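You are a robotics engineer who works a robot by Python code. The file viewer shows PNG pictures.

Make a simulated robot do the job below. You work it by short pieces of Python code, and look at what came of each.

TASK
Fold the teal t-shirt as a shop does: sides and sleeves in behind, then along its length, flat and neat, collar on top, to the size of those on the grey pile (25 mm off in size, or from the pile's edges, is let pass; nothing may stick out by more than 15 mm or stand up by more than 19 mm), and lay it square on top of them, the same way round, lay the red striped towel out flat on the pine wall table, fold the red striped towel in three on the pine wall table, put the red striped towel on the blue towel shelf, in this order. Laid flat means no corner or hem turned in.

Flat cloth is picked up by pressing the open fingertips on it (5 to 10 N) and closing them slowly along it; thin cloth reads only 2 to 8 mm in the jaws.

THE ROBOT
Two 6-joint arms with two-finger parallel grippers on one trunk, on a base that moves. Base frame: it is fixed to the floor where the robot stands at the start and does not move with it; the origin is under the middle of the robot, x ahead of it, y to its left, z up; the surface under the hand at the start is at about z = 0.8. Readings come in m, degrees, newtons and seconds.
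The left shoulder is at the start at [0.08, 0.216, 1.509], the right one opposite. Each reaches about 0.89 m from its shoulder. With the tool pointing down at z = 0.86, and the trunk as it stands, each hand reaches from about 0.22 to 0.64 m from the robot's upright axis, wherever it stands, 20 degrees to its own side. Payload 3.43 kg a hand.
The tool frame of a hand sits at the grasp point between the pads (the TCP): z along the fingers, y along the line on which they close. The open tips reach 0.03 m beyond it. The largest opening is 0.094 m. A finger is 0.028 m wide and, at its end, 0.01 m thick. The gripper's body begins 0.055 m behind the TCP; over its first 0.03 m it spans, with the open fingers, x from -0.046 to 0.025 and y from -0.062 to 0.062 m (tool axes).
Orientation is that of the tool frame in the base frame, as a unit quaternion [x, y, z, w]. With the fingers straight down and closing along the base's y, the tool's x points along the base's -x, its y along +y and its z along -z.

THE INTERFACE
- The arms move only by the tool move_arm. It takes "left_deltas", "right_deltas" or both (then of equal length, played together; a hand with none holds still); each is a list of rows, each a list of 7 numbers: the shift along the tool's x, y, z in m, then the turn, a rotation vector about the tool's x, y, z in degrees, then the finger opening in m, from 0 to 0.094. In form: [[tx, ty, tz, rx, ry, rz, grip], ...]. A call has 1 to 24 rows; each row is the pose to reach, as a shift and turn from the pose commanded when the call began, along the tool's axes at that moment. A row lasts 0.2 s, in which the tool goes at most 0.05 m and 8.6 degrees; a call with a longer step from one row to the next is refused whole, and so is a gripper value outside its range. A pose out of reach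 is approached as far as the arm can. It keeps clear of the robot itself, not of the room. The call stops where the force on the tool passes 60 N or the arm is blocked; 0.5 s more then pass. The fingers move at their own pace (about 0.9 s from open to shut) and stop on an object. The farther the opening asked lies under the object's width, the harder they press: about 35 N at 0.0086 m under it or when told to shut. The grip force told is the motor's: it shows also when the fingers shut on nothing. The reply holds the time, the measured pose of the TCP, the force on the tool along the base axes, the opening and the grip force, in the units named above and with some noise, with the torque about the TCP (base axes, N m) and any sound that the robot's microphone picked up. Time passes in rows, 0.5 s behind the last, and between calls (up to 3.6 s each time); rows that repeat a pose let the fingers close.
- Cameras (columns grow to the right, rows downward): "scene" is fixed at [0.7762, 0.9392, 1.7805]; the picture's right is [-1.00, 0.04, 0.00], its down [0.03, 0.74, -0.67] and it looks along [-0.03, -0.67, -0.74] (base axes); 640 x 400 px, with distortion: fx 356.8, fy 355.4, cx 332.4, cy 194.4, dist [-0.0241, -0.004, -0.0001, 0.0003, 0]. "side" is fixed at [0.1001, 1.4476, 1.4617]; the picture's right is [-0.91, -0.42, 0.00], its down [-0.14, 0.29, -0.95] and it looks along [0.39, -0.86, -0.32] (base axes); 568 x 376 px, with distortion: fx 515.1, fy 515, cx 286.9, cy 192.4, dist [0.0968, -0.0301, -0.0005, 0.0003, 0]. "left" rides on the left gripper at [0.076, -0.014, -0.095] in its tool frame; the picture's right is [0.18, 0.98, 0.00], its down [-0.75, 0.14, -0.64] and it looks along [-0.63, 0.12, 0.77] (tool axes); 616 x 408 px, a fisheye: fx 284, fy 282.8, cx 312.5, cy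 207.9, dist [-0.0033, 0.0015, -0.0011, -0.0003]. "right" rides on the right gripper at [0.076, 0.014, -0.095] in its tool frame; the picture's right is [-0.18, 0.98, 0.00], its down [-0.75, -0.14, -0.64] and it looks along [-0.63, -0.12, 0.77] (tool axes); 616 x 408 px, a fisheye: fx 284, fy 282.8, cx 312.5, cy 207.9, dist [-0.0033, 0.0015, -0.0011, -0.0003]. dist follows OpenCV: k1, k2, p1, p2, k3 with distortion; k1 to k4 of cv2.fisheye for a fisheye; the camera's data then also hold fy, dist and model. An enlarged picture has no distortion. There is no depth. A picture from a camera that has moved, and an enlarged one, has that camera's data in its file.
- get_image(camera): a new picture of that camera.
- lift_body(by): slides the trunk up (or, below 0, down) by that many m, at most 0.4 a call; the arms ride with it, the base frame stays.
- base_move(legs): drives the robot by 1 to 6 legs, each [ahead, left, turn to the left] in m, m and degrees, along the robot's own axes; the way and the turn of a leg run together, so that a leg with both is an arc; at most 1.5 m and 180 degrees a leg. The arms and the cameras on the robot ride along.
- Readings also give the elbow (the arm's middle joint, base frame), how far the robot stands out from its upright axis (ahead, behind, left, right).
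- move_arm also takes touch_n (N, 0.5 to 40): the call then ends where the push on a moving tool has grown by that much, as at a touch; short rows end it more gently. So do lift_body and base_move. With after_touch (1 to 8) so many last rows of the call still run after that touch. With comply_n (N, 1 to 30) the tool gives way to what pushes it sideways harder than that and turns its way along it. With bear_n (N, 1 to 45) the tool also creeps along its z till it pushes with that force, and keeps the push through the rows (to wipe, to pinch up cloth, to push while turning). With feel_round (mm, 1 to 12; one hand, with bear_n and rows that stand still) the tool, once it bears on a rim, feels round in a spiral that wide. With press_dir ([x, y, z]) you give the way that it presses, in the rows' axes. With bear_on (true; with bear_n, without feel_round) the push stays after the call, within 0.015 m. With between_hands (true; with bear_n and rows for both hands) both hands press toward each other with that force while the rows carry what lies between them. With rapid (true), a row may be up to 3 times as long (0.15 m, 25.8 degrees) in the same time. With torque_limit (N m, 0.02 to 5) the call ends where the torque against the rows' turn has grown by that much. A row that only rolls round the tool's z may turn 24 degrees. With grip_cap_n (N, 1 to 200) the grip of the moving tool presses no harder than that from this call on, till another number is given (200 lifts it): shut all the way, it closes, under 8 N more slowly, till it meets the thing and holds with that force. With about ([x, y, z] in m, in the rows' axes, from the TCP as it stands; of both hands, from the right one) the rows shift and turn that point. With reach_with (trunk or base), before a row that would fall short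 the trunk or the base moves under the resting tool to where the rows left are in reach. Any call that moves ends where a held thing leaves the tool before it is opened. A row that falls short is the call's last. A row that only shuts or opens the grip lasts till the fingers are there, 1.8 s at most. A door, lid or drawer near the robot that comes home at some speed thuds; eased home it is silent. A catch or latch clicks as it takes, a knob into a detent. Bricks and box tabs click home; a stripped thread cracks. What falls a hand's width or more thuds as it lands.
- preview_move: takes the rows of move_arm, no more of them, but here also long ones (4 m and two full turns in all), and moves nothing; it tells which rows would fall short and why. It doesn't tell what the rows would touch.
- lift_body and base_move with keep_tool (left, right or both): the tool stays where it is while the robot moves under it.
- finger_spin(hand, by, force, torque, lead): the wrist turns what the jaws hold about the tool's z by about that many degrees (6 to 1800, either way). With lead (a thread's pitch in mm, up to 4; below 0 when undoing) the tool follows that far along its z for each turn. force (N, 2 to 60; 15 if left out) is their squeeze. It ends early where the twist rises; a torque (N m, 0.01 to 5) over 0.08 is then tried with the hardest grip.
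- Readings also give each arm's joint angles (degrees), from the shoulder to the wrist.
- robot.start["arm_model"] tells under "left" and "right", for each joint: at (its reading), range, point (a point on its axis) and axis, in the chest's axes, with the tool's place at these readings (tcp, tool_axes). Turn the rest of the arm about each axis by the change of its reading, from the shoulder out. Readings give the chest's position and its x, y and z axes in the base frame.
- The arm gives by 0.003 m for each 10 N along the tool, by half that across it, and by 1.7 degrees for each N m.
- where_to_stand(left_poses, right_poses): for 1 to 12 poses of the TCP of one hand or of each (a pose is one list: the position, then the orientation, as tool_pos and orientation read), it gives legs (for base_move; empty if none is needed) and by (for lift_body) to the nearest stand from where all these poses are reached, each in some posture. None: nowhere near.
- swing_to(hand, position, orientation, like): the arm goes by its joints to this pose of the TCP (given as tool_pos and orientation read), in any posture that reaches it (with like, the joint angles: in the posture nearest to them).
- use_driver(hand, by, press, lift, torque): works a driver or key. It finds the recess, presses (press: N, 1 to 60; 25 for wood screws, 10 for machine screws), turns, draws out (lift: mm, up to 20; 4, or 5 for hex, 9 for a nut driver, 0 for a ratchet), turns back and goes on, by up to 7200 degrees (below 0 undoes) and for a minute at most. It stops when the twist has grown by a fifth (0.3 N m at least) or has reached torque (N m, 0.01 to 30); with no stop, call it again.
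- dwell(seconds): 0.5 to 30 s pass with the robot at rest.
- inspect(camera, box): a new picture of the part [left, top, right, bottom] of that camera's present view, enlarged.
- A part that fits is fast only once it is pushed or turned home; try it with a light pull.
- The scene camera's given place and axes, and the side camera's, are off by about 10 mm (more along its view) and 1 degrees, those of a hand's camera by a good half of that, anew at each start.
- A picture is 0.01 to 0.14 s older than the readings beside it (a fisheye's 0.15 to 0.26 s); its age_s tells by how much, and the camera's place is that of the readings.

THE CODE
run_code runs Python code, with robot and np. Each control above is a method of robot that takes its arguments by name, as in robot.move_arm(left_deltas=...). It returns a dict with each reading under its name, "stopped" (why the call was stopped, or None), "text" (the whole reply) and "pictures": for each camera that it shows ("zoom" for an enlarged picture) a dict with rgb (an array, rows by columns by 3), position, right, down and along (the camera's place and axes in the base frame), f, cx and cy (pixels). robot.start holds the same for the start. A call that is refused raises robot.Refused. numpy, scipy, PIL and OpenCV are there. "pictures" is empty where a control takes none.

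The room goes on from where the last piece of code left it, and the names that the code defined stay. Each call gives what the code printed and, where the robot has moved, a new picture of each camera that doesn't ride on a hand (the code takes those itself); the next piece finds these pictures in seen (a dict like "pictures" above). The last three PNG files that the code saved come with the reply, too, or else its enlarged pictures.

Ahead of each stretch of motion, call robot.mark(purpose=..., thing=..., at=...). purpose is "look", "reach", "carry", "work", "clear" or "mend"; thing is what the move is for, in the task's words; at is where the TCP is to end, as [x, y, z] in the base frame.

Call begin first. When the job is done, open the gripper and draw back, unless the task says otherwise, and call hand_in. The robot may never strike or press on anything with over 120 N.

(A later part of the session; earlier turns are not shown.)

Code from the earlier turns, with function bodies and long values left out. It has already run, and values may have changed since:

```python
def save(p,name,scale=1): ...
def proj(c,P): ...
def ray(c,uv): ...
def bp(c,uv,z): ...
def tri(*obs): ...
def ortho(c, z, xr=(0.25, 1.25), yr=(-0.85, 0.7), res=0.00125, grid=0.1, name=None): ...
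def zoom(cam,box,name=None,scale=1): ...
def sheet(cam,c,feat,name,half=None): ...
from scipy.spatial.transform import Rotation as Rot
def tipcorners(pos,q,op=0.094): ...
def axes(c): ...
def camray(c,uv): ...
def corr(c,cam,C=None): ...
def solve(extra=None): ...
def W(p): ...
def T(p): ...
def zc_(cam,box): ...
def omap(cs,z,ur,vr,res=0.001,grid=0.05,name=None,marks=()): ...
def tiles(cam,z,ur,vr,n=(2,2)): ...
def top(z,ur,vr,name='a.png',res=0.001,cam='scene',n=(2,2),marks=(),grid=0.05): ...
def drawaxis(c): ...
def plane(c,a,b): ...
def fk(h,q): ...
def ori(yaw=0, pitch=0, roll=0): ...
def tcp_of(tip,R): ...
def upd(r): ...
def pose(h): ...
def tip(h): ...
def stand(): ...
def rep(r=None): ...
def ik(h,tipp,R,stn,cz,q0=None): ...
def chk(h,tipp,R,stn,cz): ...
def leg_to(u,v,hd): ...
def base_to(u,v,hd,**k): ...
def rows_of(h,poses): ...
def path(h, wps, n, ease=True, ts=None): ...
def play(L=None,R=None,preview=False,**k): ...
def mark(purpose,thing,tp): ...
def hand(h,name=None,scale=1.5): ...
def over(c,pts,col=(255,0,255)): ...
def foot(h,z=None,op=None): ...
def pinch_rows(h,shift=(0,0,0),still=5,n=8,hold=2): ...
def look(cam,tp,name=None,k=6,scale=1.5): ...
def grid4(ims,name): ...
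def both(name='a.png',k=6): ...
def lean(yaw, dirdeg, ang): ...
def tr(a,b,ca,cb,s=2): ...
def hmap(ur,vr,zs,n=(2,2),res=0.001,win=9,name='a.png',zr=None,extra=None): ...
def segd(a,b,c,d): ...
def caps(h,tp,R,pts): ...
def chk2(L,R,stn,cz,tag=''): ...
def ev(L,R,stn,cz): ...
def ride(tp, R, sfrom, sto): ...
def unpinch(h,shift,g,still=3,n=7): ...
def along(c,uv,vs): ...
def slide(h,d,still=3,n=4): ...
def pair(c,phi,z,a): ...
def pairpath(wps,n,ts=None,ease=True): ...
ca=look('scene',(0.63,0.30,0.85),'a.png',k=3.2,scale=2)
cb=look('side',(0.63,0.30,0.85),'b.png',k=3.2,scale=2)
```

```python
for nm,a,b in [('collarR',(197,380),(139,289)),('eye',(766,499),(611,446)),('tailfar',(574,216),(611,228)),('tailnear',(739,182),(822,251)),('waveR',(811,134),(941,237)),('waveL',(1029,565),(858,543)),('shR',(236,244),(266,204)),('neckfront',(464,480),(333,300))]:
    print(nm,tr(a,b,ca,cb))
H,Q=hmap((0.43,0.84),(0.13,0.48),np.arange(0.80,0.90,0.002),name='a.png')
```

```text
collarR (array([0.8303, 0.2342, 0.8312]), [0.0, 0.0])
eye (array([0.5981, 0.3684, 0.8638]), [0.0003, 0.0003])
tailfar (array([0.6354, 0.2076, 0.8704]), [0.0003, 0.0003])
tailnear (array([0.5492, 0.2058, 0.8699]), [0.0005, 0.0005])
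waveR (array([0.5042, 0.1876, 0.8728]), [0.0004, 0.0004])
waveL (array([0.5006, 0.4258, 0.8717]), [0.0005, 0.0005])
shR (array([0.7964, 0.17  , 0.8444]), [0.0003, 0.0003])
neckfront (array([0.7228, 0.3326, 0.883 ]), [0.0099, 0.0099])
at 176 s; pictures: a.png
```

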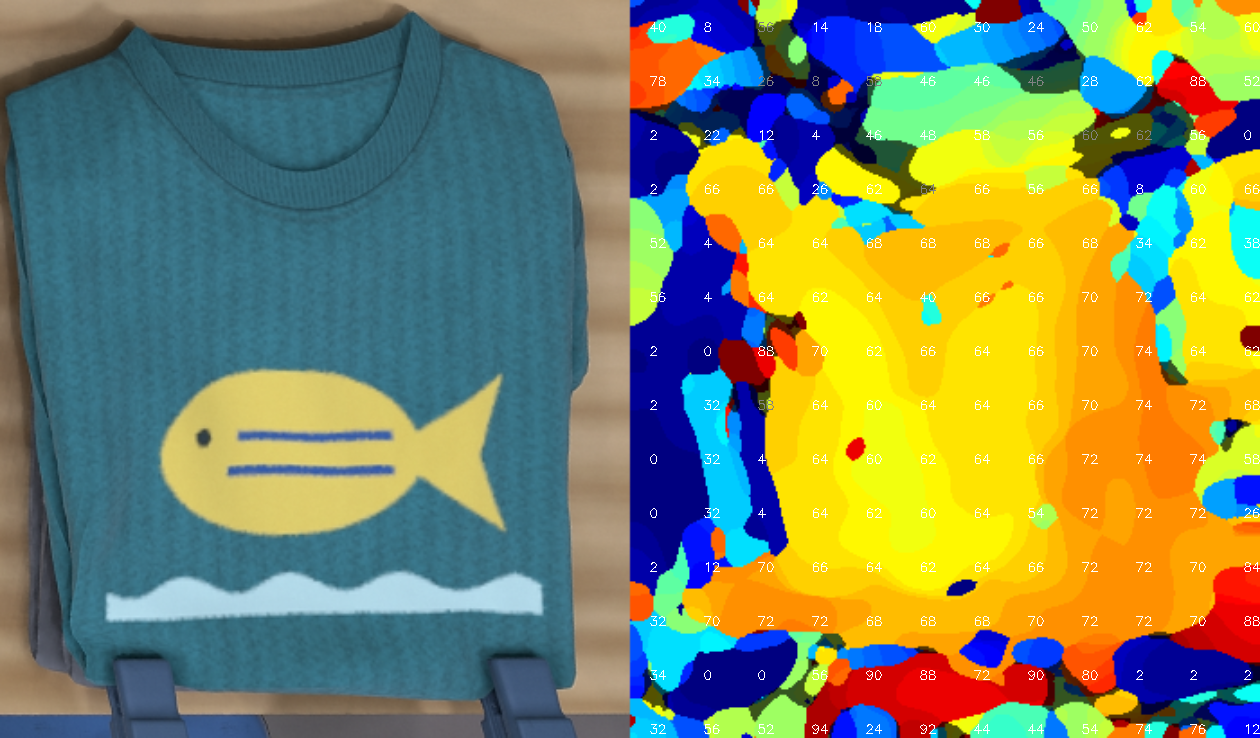

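```python
mark('carry','teal t-shirt',(0.456,0.405,0.857))
Lp,Rp=pairpath([(0.4772,0.3048,90,0.868,60),(0.456,0.302,89,0.857,63)],5)
play(Lp,Rp)
top(0.86,(0.38,0.88),(0.08,0.52),'a.png',res=0.0006)
cl=hand('left','b.png');cr=hand('right','c.png')
```

```text
left tip [0.4583 0.4048 0.8565] z [ 0.89 -0.02 -0.46] open 0.0055 gf 23.9 F [1.0, 0.7, 2.3] q [-28.7, -12.3, 0.0, 74.8, -84.2, -24.5, 7.1]
right tip [0.4545 0.2006 0.8571] z [ 0.89 -0.02 -0.45] open 0.0073 gf 12.4 F [4.2, 0.0, 0.5] q [-32.1, -11.8, 0.0, 74.2, -83.5, -29.4, 9.1]
stand [-0.03  0.3  -0.1 ] chest z 1.506 t 177.9
at 180 s; pictures: scene, side, a.png, b.png, c.png
```

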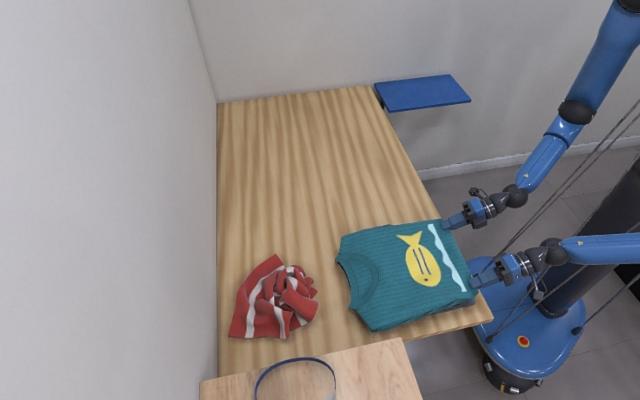

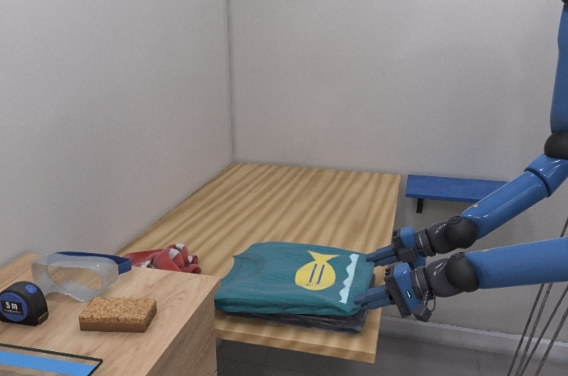

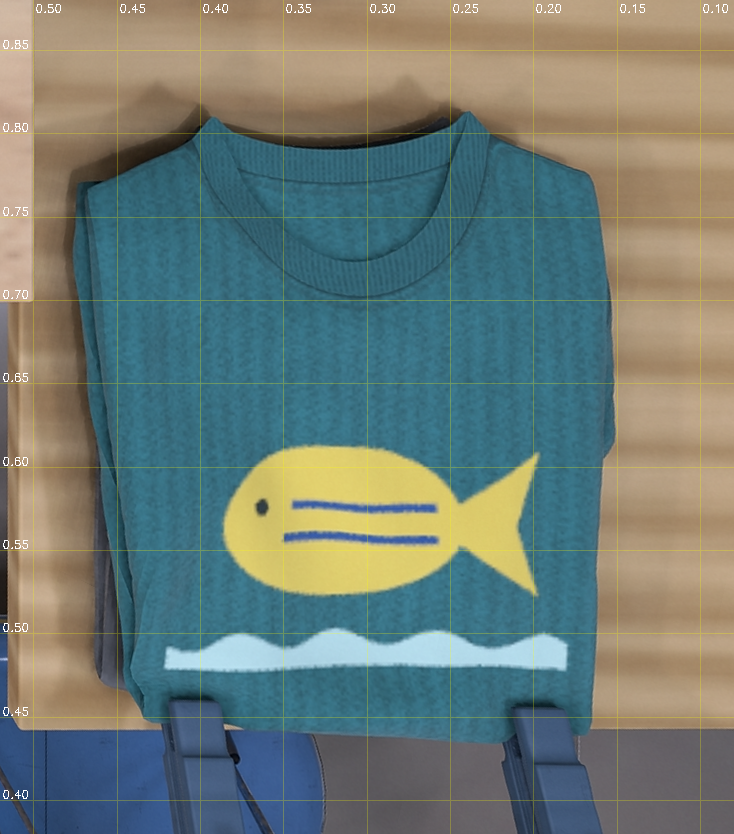

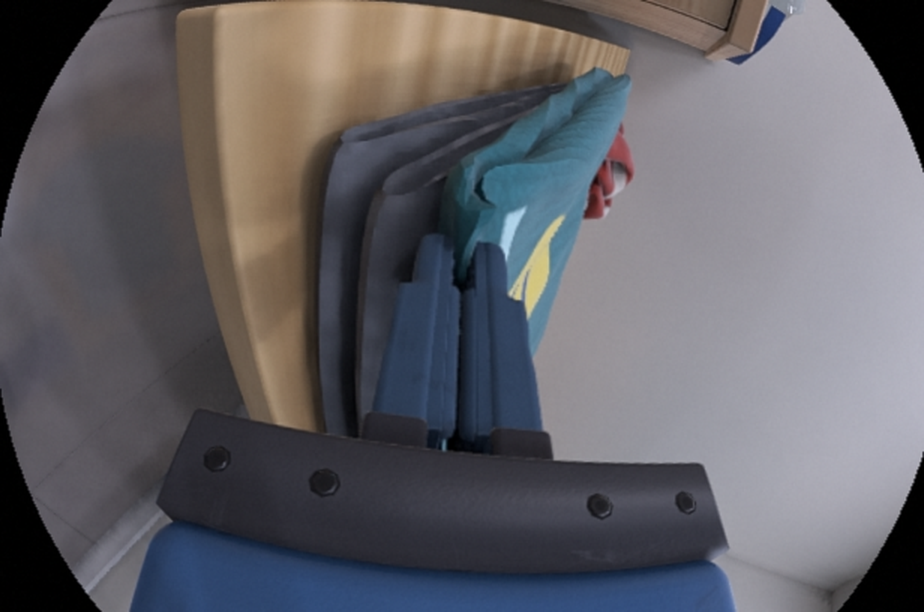

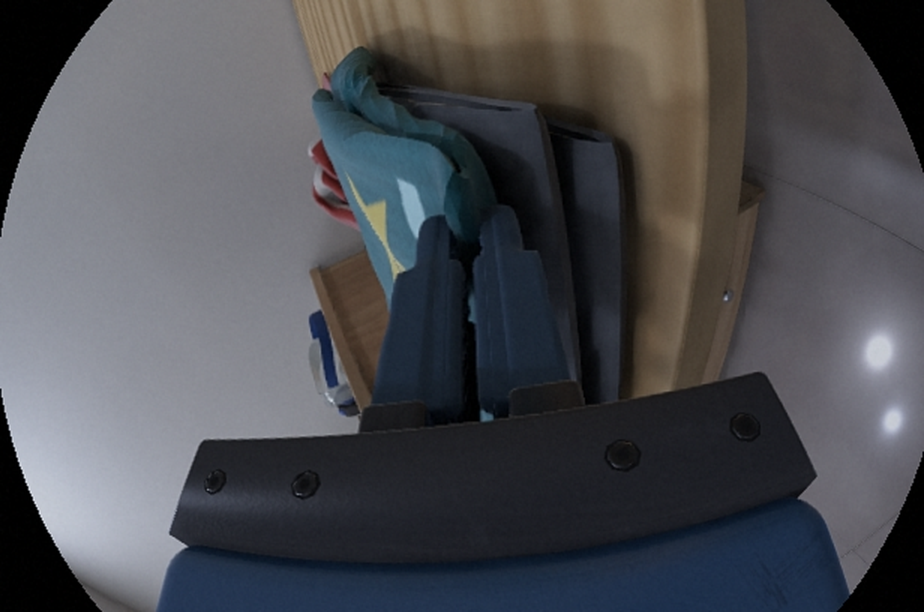

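```python
mark('clear','teal t-shirt',(0.41,0.405,0.866))
P={}
for h in('left','right'):
    p=tip(h);R=pose(h)[1]
    P[h]=[(p,R,0.012),(p+[0,0,0.001],R,0.018),(p+[-0.002,0,0.002],R,0.022),(p+[-0.008,0,0.003],R,0.024),(p+[-0.018,0,0.004],R,0.024),(p+[-0.03,0,0.006],R,0.024),(p+[-0.042,0,0.010],R,0.024),(p+[-0.05,0,0.014],R,0.024)]
play(P['left'],P['right'])
top(0.86,(0.38,0.88),(0.08,0.52),'a.png',res=0.0006)
cl=hand('left','b.png');cr=hand('right','c.png')
```

```text
left tip [0.4086 0.405  0.87  ] z [ 0.89 -0.02 -0.45] open 0.0223 gf 0.1 F [2.6, 1.7, 0.5] q [-36.3, -19.6, 0.0, 82.9, -81.6, -31.3, 7.9]
right tip [0.4051 0.1998 0.8712] z [ 0.89 -0.02 -0.46] open 0.0246 gf 0.0 F [4.4, 0.0, -0.4] q [-40.1, -19.0, 0.0, 82.9, -79.1, -36.6, 8.2]
stand [-0.03  0.3  -0.1 ] chest z 1.506 t 186.7
at 187 s; pictures: scene, side, a.png, b.png, c.png
```

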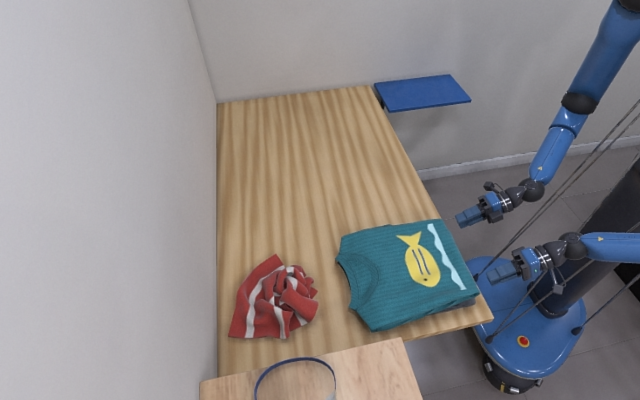

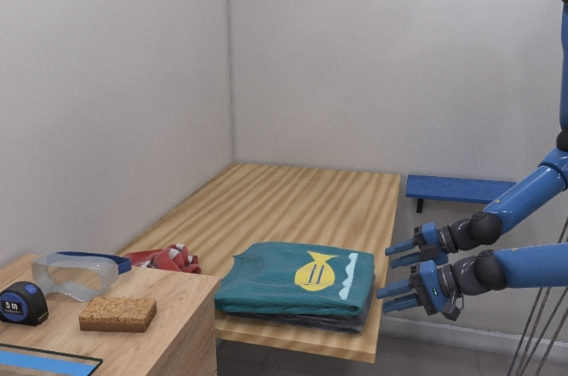

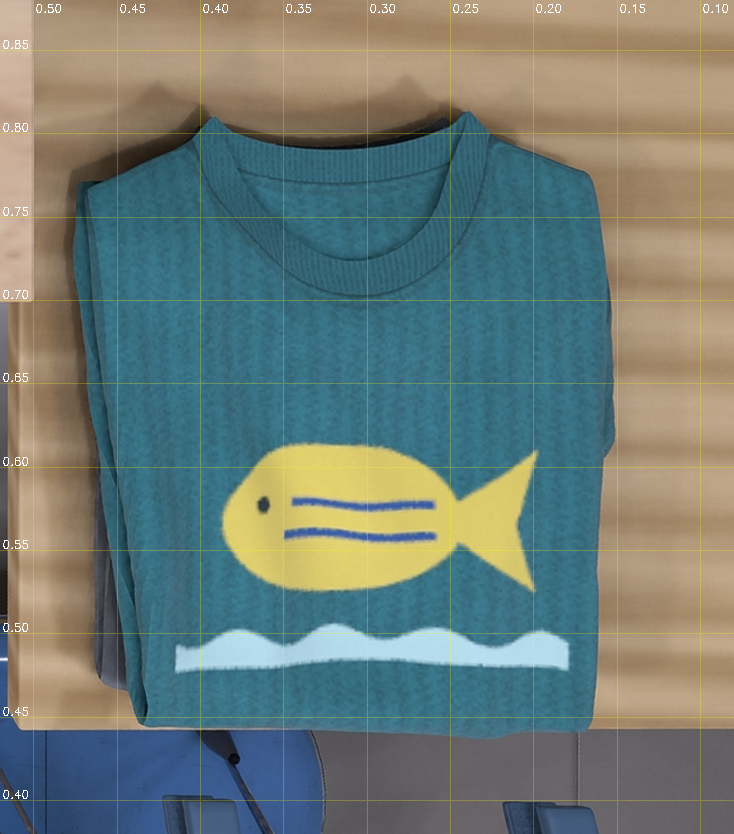

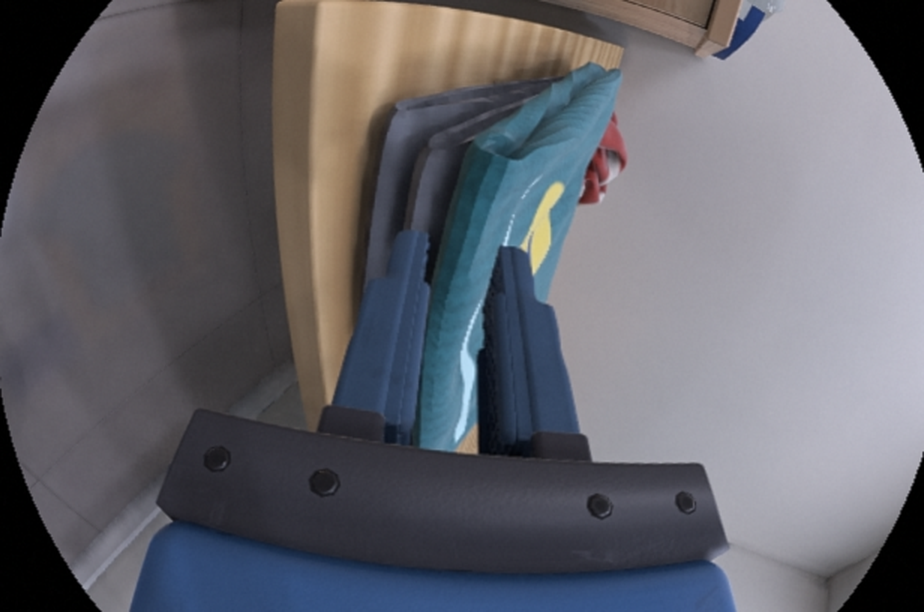

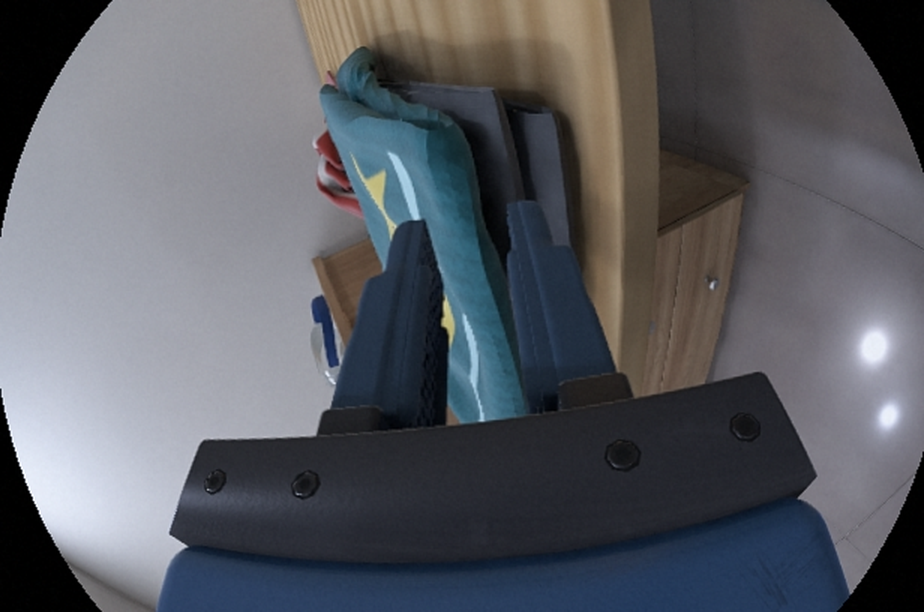

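```python
zl=zc_('left',[280,20,460,140]);save(zl,'a.png',2)
zr=zc_('right',[170,10,350,130]);save(zr,'b.png',2)
cb=look('side',(0.60,0.40,0.85),'c.png',k=4,scale=2)
```

```text
at 187 s; pictures: a.png, b.png, c.png
```

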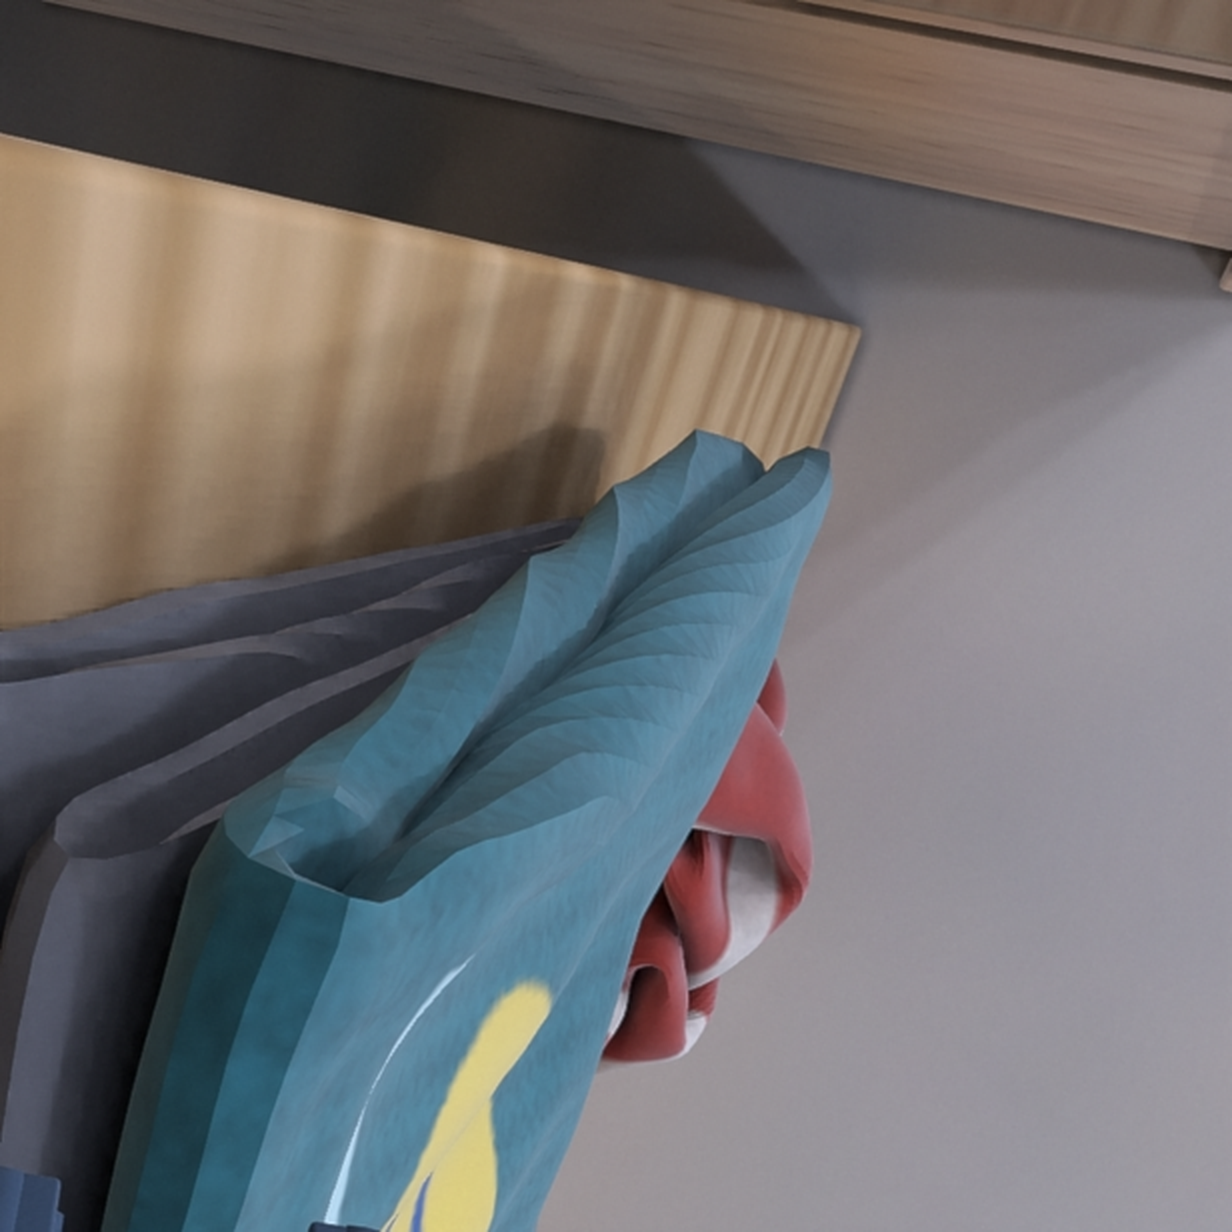

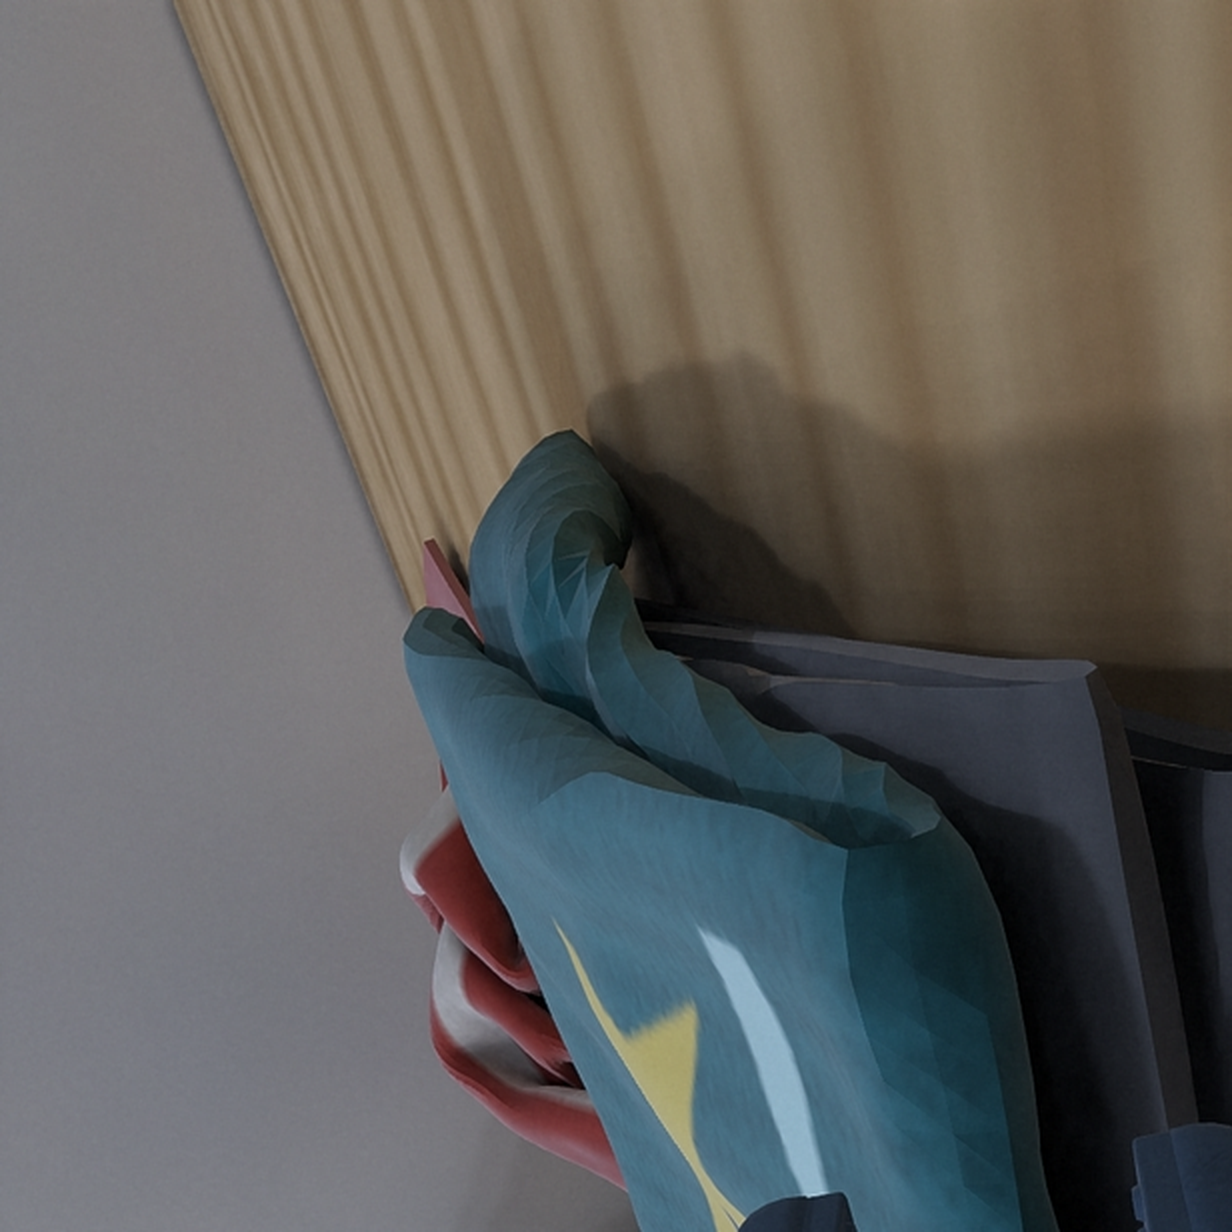

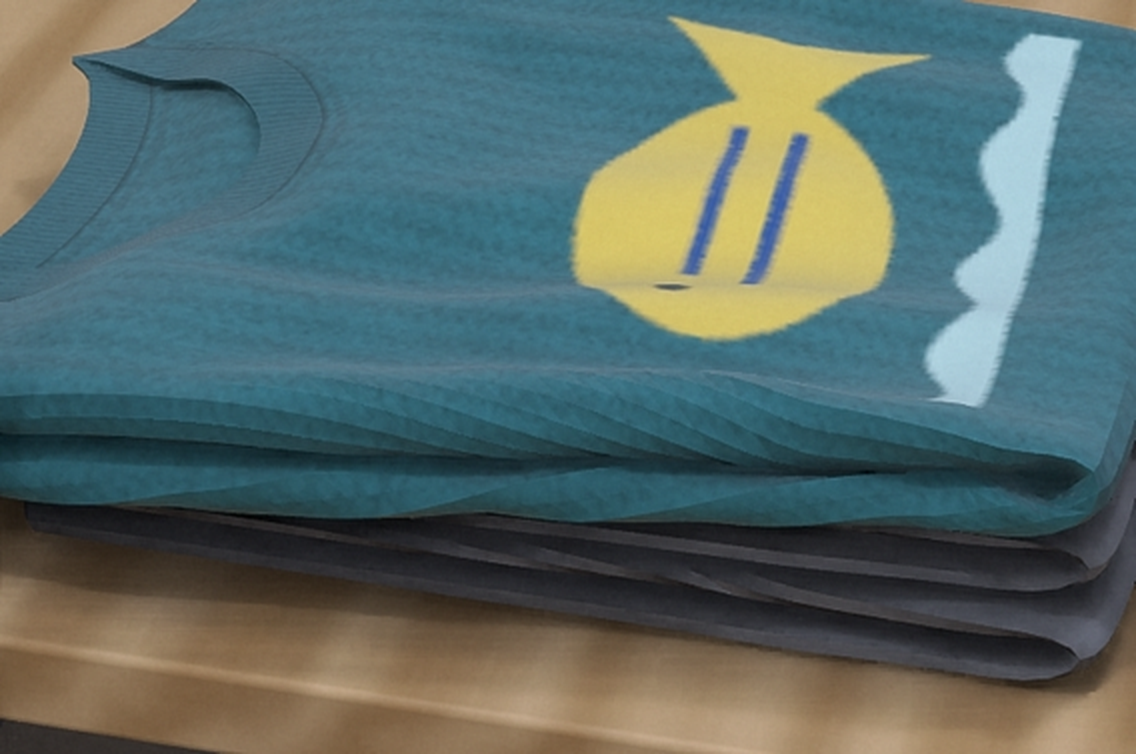

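```python
import inspect as _i
def rayT(c,uv):
    o=np.array(c['position']);p=bp(c,uv,0.7);d=T(p)-T(o);return T(o),d/np.linalg.norm(d)
def at(c,uv,axis,val,s=2):
    o,d=rayT(c,np.array(uv,float)/s);return np.round(o+d*(val-o[axis])/d[axis],4)
try:
    print(T(np.array(zr['position'])),T(np.array(zl['position'])))
    for nm,c,uv,us in [('Rbulge',zr,(570,430),(0.66,0.70,0.74,0.77)),('Rbulge low',zr,(632,530),(0.66,0.70,0.74,0.77)),('Rb start',zr,(575,512),(0.60,0.62)),('Rup',zr,(425,607),(0.66,0.70,0.74,0.77)),('Rpile near',zr,(1090,662),(0.44,0.45)),('Rpile far',zr,(640,600),(0.7,0.76)),('Rfoldcorner',zr,(848,848),(0.44,0.45)),
        ('Llow',zl,(698,430),(0.70,0.74,0.77)),('Lup',zl,(815,447),(0.70,0.74,0.77)),('Lpile',zl,(580,517),(0.7,0.76)),('Lpile near',zl,(55,830),(0.44,0.45)),('Lfoldcorner',zl,(225,820),(0.44,0.45))]:
        print(nm,[list(at(c,uv,0,u)) for u in us])
except Exception as e: print('E',e)
```

```text
[0.28952559 0.13102266 0.91502545] [0.29496382 0.48820106 0.91628535]
Rbulge [[np.float64(0.66), np.float64(0.13), np.float64(0.8224)], [np.float64(0.7), np.float64(0.1299), np.float64(0.8124)], [np.float64(0.74), np.float64(0.1298), np.float64(0.8024)], [np.float64(0.77), np.float64(0.1297), np.float64(0.7949)]]
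Rbulge low [[np.float64(0.66), np.float64(0.1488), np.float64(0.8159)], [np.float64(0.7), np.float64(0.1507), np.float64(0.8052)], [np.float64(0.74), np.float64(0.1526), np.float64(0.7945)], [np.float64(0.77), np.float64(0.154), np.float64(0.7865)]]
Rb start [[np.float64(0.6), np.float64(0.1412), np.float64(0.8409)], [np.float64(0.62), np.float64(0.1419), np.float64(0.8362)]]
Rup [[np.float64(0.66), np.float64(0.1518), np.float64(0.8629)], [np.float64(0.7), np.float64(0.1541), np.float64(0.8573)], [np.float64(0.74), np.float64(0.1563), np.float64(0.8517)], [np.float64(0.77), np.float64(0.158), np.float64(0.8475)]]
Rpile near [[np.float64(0.44), np.float64(0.1591), np.float64(0.8323)], [np.float64(0.45), np.float64(0.161), np.float64(0.8268)]]
Rpile far [[np.float64(0.7), np.float64(0.1643), np.float64(0.8083)], [np.float64(0.76), np.float64(0.1692), np.float64(0.7927)]]
Rfoldcorner [[np.float64(0.44), np.float64(0.1682), np.float64(0.8627)], [np.float64(0.45), np.float64(0.1707), np.float64(0.8592)]]
Llow [[np.float64(0.7), np.float64(0.4658), np.float64(0.8397)], [np.float64(0.74), np.float64(0.4636), np.float64(0.8321)], [np.float64(0.77), np.float64(0.4619), np.float64(0.8264)]]
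Lup [[np.float64(0.7), np.float64(0.4681), np.float64(0.8651)], [np.float64(0.74), np.float64(0.4661), np.float64(0.86)], [np.float64(0.77), np.float64(0.4647), np.float64(0.8562)]]
Lpile [[np.float64(0.7), np.float64(0.4445), np.float64(0.8197)], [np.float64(0.76), np.float64(0.438), np.float64(0.8054)]]
Lpile near [[np.float64(0.44), np.float64(0.4325), np.float64(0.8358)], [np.float64(0.45), np.float64(0.4287), np.float64(0.8303)]]
Lfoldcorner [[np.float64(0.44), np.float64(0.4396), np.float64(0.8552)], [np.float64(0.45), np.float64(0.4362), np.float64(0.851)]]
at 187 s; pictures: none, as the robot has not moved
```

```python
for st,cz in [((0.10,0.31,0),1.36),((0.13,0.31,0),1.40),((0.13,0.31,0),1.45),((0.16,0.31,0),1.45)]:
    print('---',st,cz)
    chk2(((0.772,0.41,0.84),ori(0,0)),((0.774,0.215,0.84),ori(0,0)),st,cz,'pinch')
    chk2(((0.62,0.41,0.99),ori(0,15)),((0.62,0.215,0.99),ori(0,15)),st,cz,'mid')
    chk2(((0.42,0.41,0.885),ori(0,25)),((0.42,0.215,0.885),ori(0,25)),st,cz,'near')
    chk2(((0.78,0.42,0.86),lean(-90,0,20)),((0.78,0.19,0.86),lean(90,0,20)),st,cz,'return')
```

```text
--- (0.1, 0.31, 0) 1.36
pinch err 0.0 0.0 gap 0.049 (3, 3) [-11  47  38   0 -85  11] [-11  48  36   0 -84  11] elb z 1.14 1.15
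mid err 12.9 12.8 gap 0.049 (3, 3) [ -17   15  118   -5 -115   14] [ -18   15  117   -5 -115   15] elb z 1.02 1.02
near err 0.0 0.0 gap 0.049 (3, 3) [-39 -26 137 -16 -91  36] [-41 -26 137 -16 -92  37] elb z 1.02 1.02
return err 41.7 40.8 gap 0.136 (2, 2) [ -9  61  14   3 -86 -81] [ -8  61  14   3 -87 -82] elb z 1.22 1.22
--- (0.13, 0.31, 0) 1.4
pinch err 0.0 0.0 gap 0.049 (3, 3) [-12  40  43   0 -83  12] [-12  41  41   0 -83  12] elb z 1.15 1.15
mid err 0.0 0.0 gap 0.049 (3, 3) [ -18    9  119   -5 -114   16] [ -19   10  119   -5 -114   16] elb z 1.05 1.05
near err 0.0 0.0 gap 0.049 (3, 3) [-46 -32 133 -18 -84  45] [-47 -31 133 -18 -84  46] elb z 1.07 1.07
return err 34.2 33.3 gap 0.136 (2, 2) [ -9  57  14   3 -84 -81] [ -8  57  14   3 -84 -82] elb z 1.24 1.24
--- (0.13, 0.31, 0) 1.45
pinch err 1.5 3.4 gap 0.049 (3, 3) [-12  50  14   0 -64  12] [-12  50  14   0 -64  12] elb z 1.25 1.25
mid err 0.0 0.0 gap 0.049 (3, 3) [ -18    6  114   -5 -105   16] [ -19    6  113   -5 -105   17] elb z 1.09 1.09
near err 0.0 0.0 gap 0.049 (3, 3) [-46 -32 124 -18 -75  48] [-47 -31 124 -19 -76  49] elb z 1.12 1.12
return err 51.0 50.2 gap 0.136 (2, 2) [ -9  53  14   3 -77 -81] [ -8  53  14   3 -77 -82] elb z 1.26 1.26
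--- (0.16, 0.31, 0) 1.45
pinch err 0.0 0.0 gap 0.049 (3, 3) [-12  36  42   0 -78  12] [-13  37  40   0 -77  13] elb z 1.18 1.18
mid err 0.0 0.0 gap 0.049 (3, 3) [ -20    2  119   -5 -106   18] [ -21    2  118   -5 -106   19] elb z 1.09 1.09
near err 0.0 0.0 gap 0.049 (3, 3) [-55 -35 125 -21 -77  57] [-56 -34 125 -21 -77  58] elb z 1.13 1.13
return err 32.7 31.8 gap 0.136 (2, 2) [-10  53  14   3 -80 -81] [ -9  53  14   3 -80 -82] elb z 1.26 1.26
at 187 s; pictures: none, as the robot has not moved
```

```python
mark('mend','teal t-shirt',(0.764,0.42,0.87))
Lp=path('left',[((0.44,0.425,0.945),lean(-60,180,40),0.03),((0.582,0.42,0.99),ori(0,0),0.034)],16,ts=[0.4,1])
Rp=path('right',[((0.44,0.185,0.945),lean(60,180,40),0.03),((0.584,0.20,0.99),ori(0,0),0.034)],16,ts=[0.4,1])
for i in (3,7,11,15): chk2(Lp[i],Rp[i],stand(),1.506,i)
r=play(Lp,Rp,preview=True)
```

```text
3 err 0.0 0.0 gap 0.117 (1, 1) [-28 -21 100 -38 -39 -24] [-31 -20 100 -41 -42 -21] elb z 1.15 1.15
7 err 0.0 0.0 gap 0.107 (3, 3) [-20 -10 108 -15 -68 -27] [-22  -9 107 -16 -68 -25] elb z 1.14 1.14
11 err 0.0 0.0 gap 0.072 (3, 3) [-15  13  93  -8 -94  -6] [-17  14  92  -8 -94  -4] elb z 1.16 1.16
15 err 0.0 0.0 gap 0.074 (3, 3) [-10  32  67   0 -98  10] [-12  33  64   0 -97  12] elb z 1.22 1.22
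every row is in reach
at 187 s; pictures: scene, side
```

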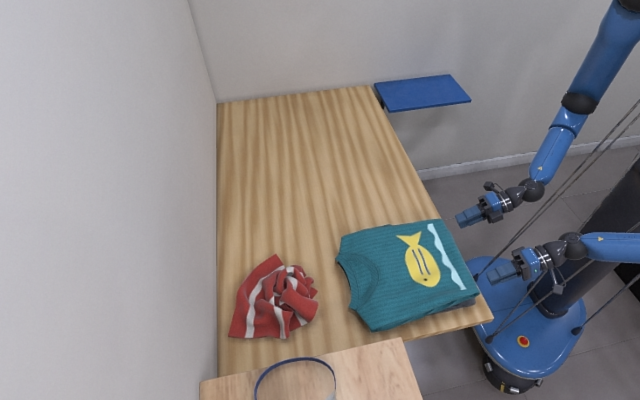

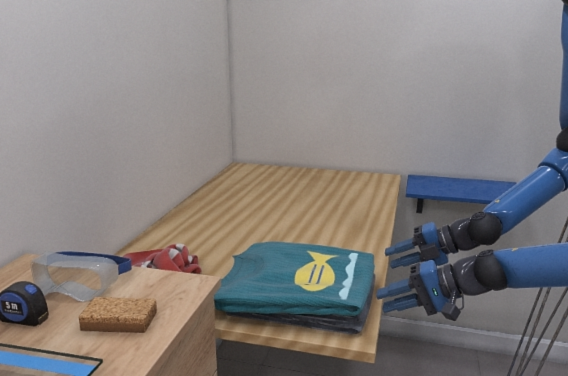

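```python
play(Lp,Rp)
cl=hand('left','b.png');cr=hand('right','c.png')
r=base_to(0.15,0.30,0)
cl2=hand('left');cr2=hand('right')
grid4([cl['rgb'],cr['rgb'],cl2['rgb'],cr2['rgb']],'a.png')
```

```text
Traceback (most recent call last):
  File "code91", line 1, in <module>
    play(Lp,Rp)
    ~~~~^^^^^^^
  File "code14", line 33, in play
    r=upd(robot.move_arm(**a,**k))
          ~~~~~~~~~~~~~~^^^^^^^^^
Refused: row 8 steps farther than a row can; nothing moved
at 187 s; pictures: scene, side
```

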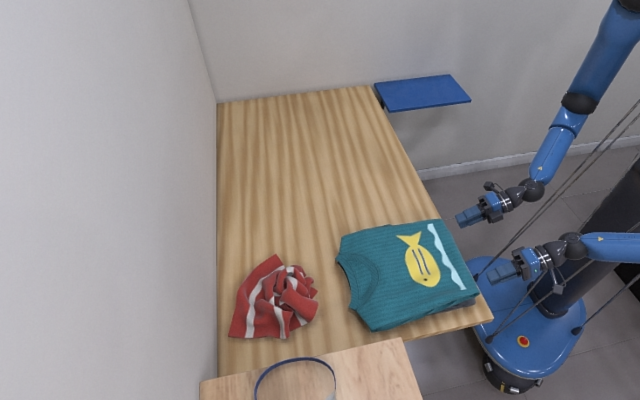

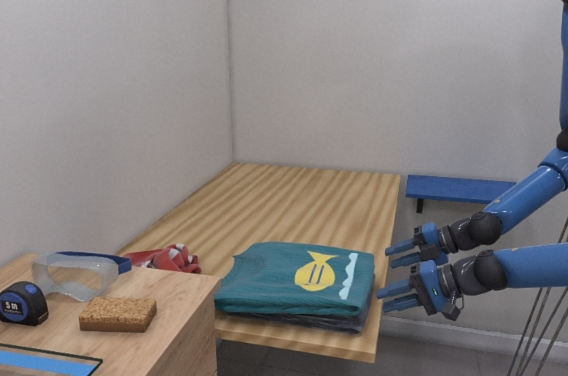

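```python
def steps(h,P):
    p0,R0_=tip(h),pose(h)[1];md=ma=0
    for p,R,g in P:
        a=np.array(W(p))-0.03*R[:,2];b=np.array(W(p0))-0.03*R0_[:,2]
        md=max(md,np.linalg.norm(a-b));ma=max(ma,np.degrees(Rot.from_matrix(R0_.T@R).magnitude()));p0,R0_=p,R
    return md,ma
def plan(L=None,R=None,n=6,ts=None,vmax=0.044,amax=7.9,ease=True):
    for k in range(n,80):
        o=[None if w is None else path(h,w,k,ease,ts) for h,w in(('left',L),('right',R))]
        if all(P is None or (lambda s:s[0]<=vmax and s[1]<=amax)(steps(h,P)) for h,P in zip(('left','right'),o)): return o
Lp,Rp=plan([((0.44,0.425,0.945),lean(-60,180,40),0.03),((0.582,0.42,0.99),ori(0,0),0.034)],[((0.44,0.185,0.945),lean(60,180,40),0.03),((0.584,0.20,0.99),ori(0,0),0.034)],ts=[0.4,1])
print(len(Lp))
play(Lp,Rp)
cl=hand('left');cr=hand('right')
r=base_to(0.15,0.30,0)
cl2=hand('left');cr2=hand('right')
grid4([cl['rgb'],cr['rgb'],cl2['rgb'],cr2['rgb']],'a.png')
```

```text
19
left tip [0.5816 0.4196 0.9896] z [ 0.    0.01 -1.  ] open 0.0321 gf 0.1 F [1.1, 0.9, 1.2] q [-10.5, 30.9, 0.0, 67.7, -0.5, -98.7, 10.3]
right tip [0.5825 0.1993 0.9911] z [ 0. -0. -1.] open 0.0336 gf 0.1 F [-0.7, -0.8, -0.9] q [-12.4, 31.5, 0.0, 66.8, -0.2, -98.2, 12.8]
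stand [-0.03  0.3  -0.1 ] chest z 1.506 t 191.1
left tip [0.7638 0.4205 0.9882] z [-0.    0.01 -1.  ] open 0.0321 gf 0.1 F [0.7, 0.6, 1.2] q [-10.5, 30.9, 0.0, 67.6, -0.5, -98.7, 10.3]
right tip [0.7649 0.2012 0.9897] z [ 0. -0. -1.] open 0.0336 gf 0.0 F [-0.2, -0.3, -0.3] q [-12.4, 31.6, 0.0, 66.8, -0.2, -98.2, 12.7]
stand [0.155 0.302 0.1  ] chest z 1.506 t 193.4
at 193 s; pictures: scene, side, a.png
```

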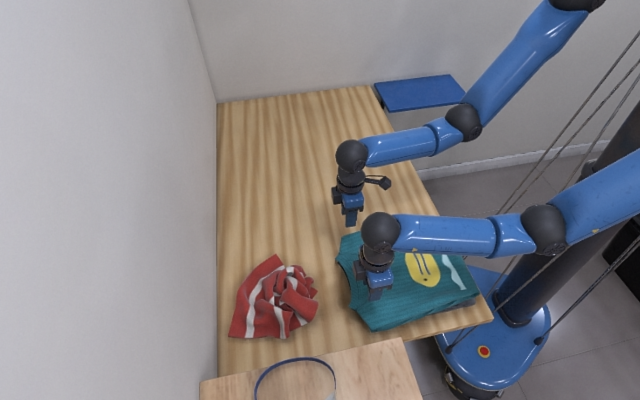

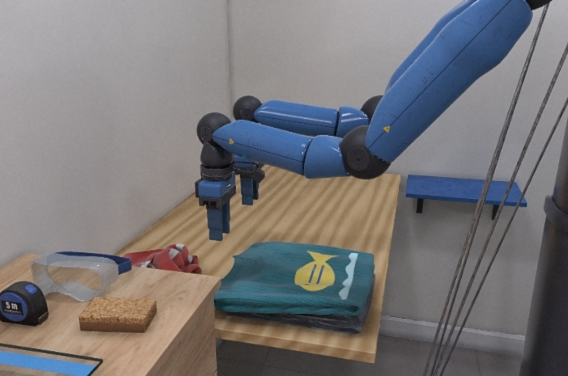

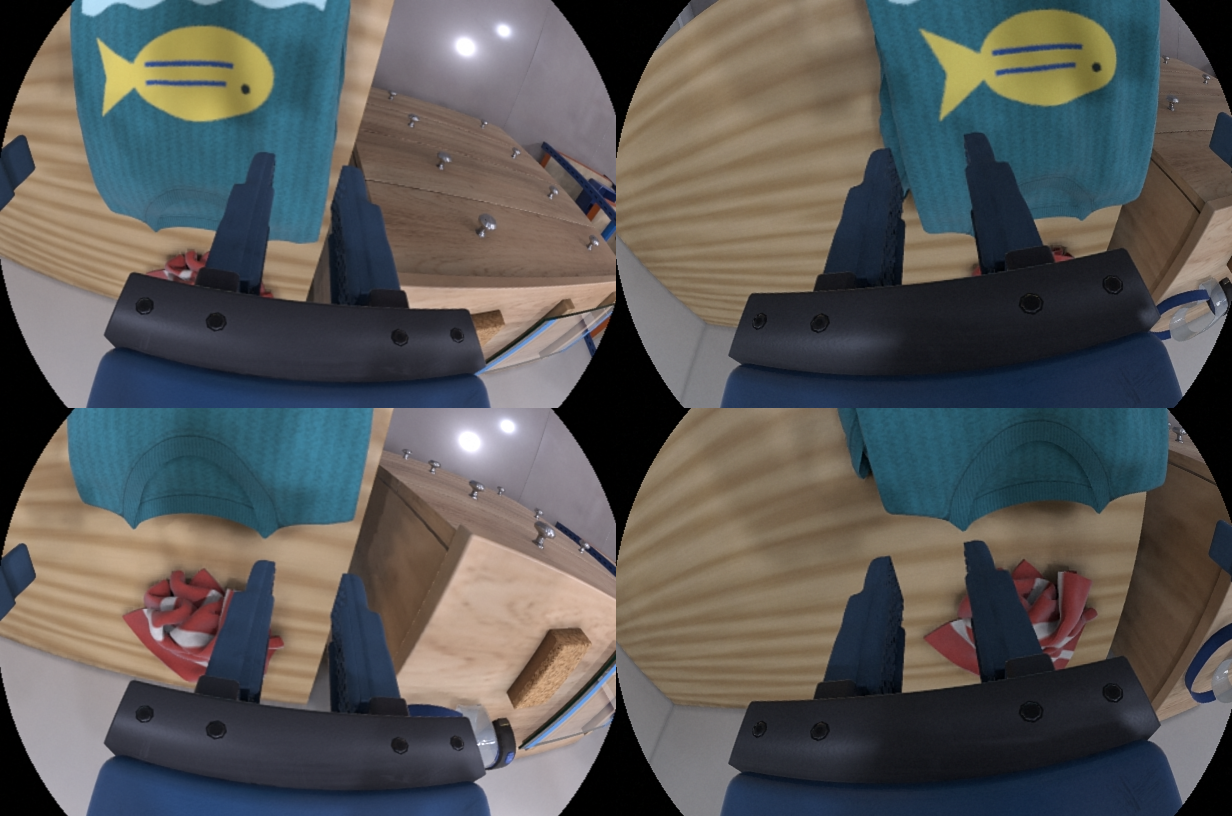

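```python
z1=zc_('right',[195,0,315,110]);save(z1,'a.png',1.5)
z2=zc_('right',[290,130,500,290]);save(z2,'b.png',1.5)
z3=zc_('left',[105,140,300,290]);save(z3,'c.png',1.5)
tw_r,tw_l=z2,z3
```

```text
at 193 s; pictures: a.png, b.png, c.png
```

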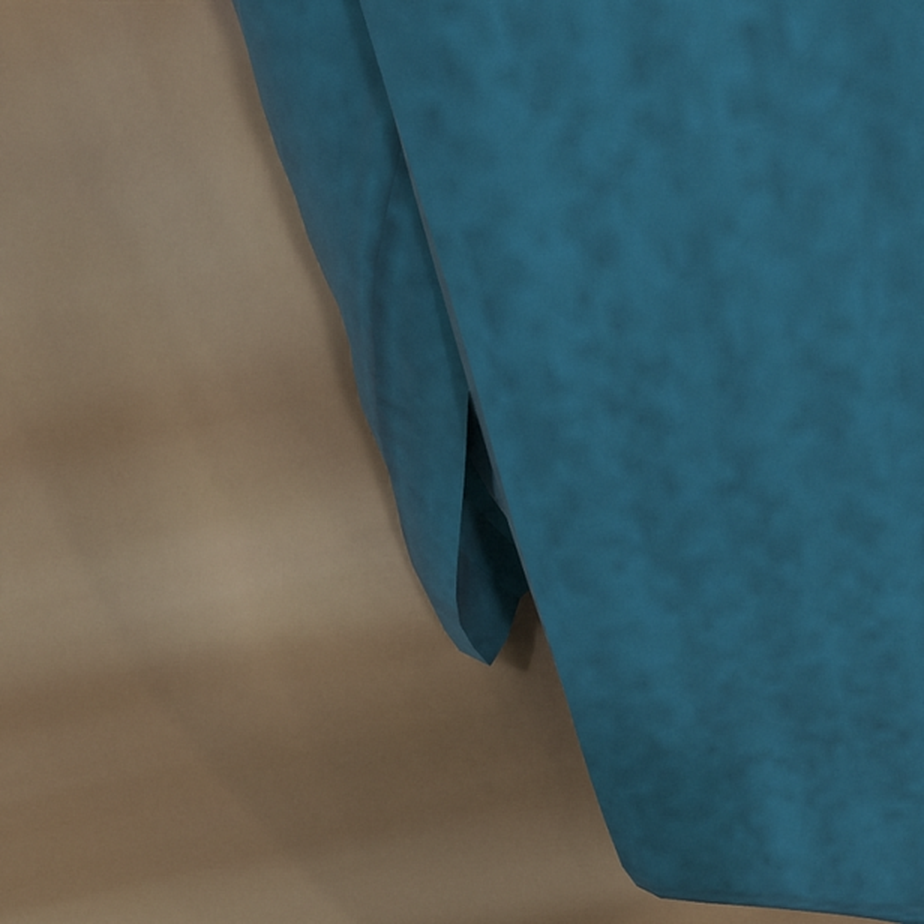

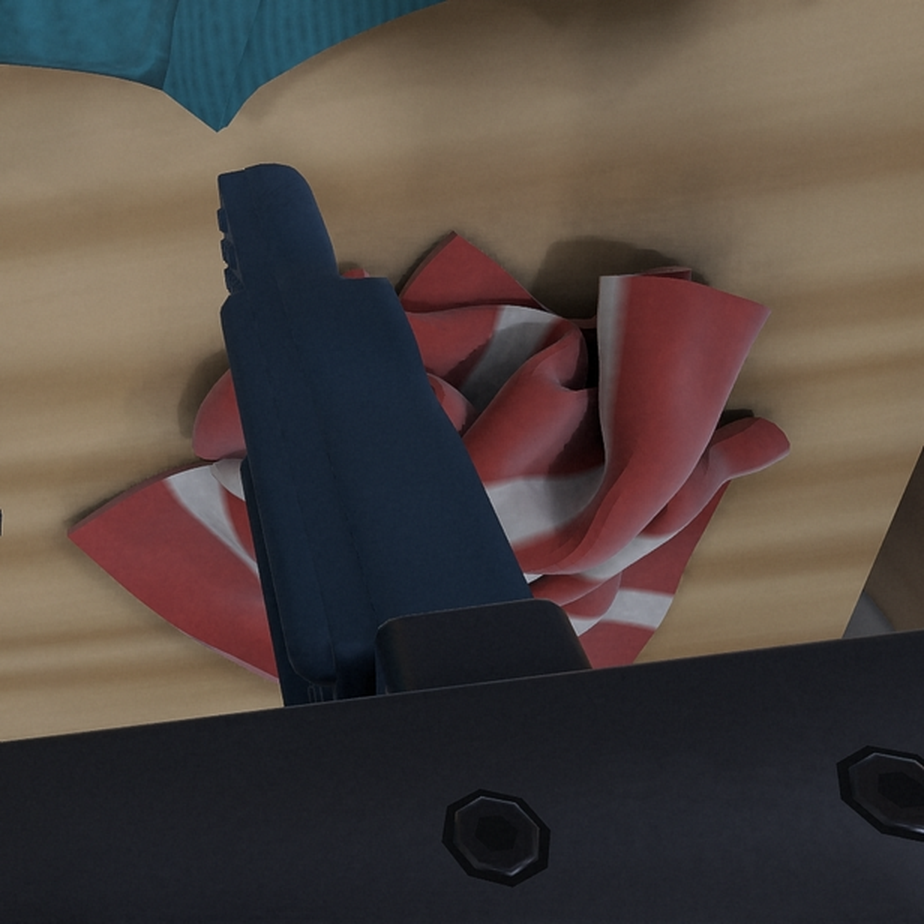

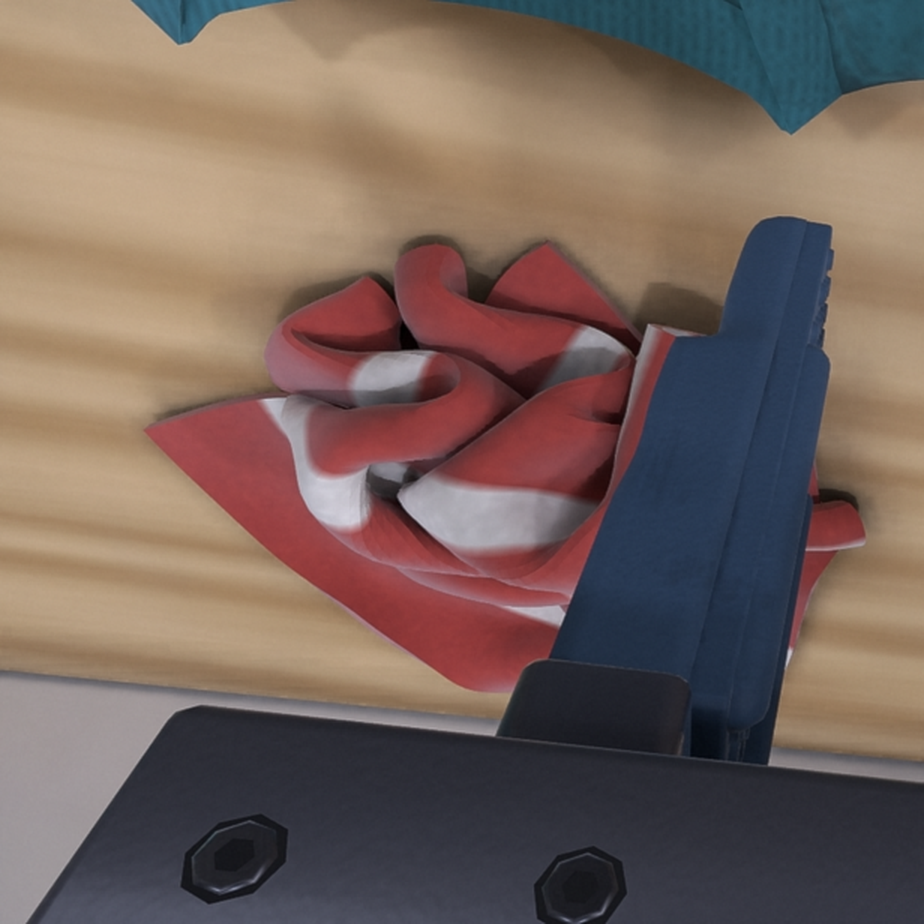

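```python
r=upd(robot.lift_body(by=-0.09))
Lp,Rp=plan([((0.763,0.418,0.855),ori(0,0),0.036)],[((0.765,0.202,0.853),ori(0,0),0.036)],n=4)
play(Lp,Rp)
r=play(pinch_rows('left',(0,0,0),still=5),pinch_rows('right',(0,0,0),still=5),bear_n=7)
cl=hand('left');cr=hand('right')
grid4([cl['rgb'],cr['rgb'],look('scene',(0.76,0.31,0.85),k=4)['rgb'],look('side',(0.72,0.31,0.85),k=5)['rgb']],'a.png')
```

```text
left tip [0.7623 0.4177 0.8544] z [-0.  0. -1.] open 0.0353 gf 0.0 F [-0.4, -0.6, 4.6] q [-10.6, 31.6, 0.0, 58.3, 0.0, -90.1, 10.4]
right tip [0.7653 0.2022 0.8523] z [ 0.  0. -1.] open 0.0355 gf 0.2 F [0.1, 0.2, 0.0] q [-12.3, 32.8, 0.0, 55.8, 0.1, -88.6, 12.7]
stand [0.154 0.302 0.1  ] chest z 1.4165 t 197.0
STOPPED stopped in row 11 (right hand): the held thing left the tool; the commanded pose is now the measured one
left tip [0.7624 0.4174 0.8479] z [-0.  0. -1.] open 0.0095 gf 0.1 F [0.7, -0.4, 4.5] q [-10.7, 31.9, 0.0, 56.5, -0.3, -88.7, 10.4]
right tip [0.7661 0.2028 0.8441] z [-0.  0. -1.] open 0.0055 gf 1.9 F [-0.9, 1.5, 2.8] q [-12.3, 33.6, 0.0, 53.0, 0.3, -86.7, 12.8]
stand [0.154 0.302 0.1  ] chest z 1.4164 t 200.7
at 201 s; pictures: scene, side, a.png
```

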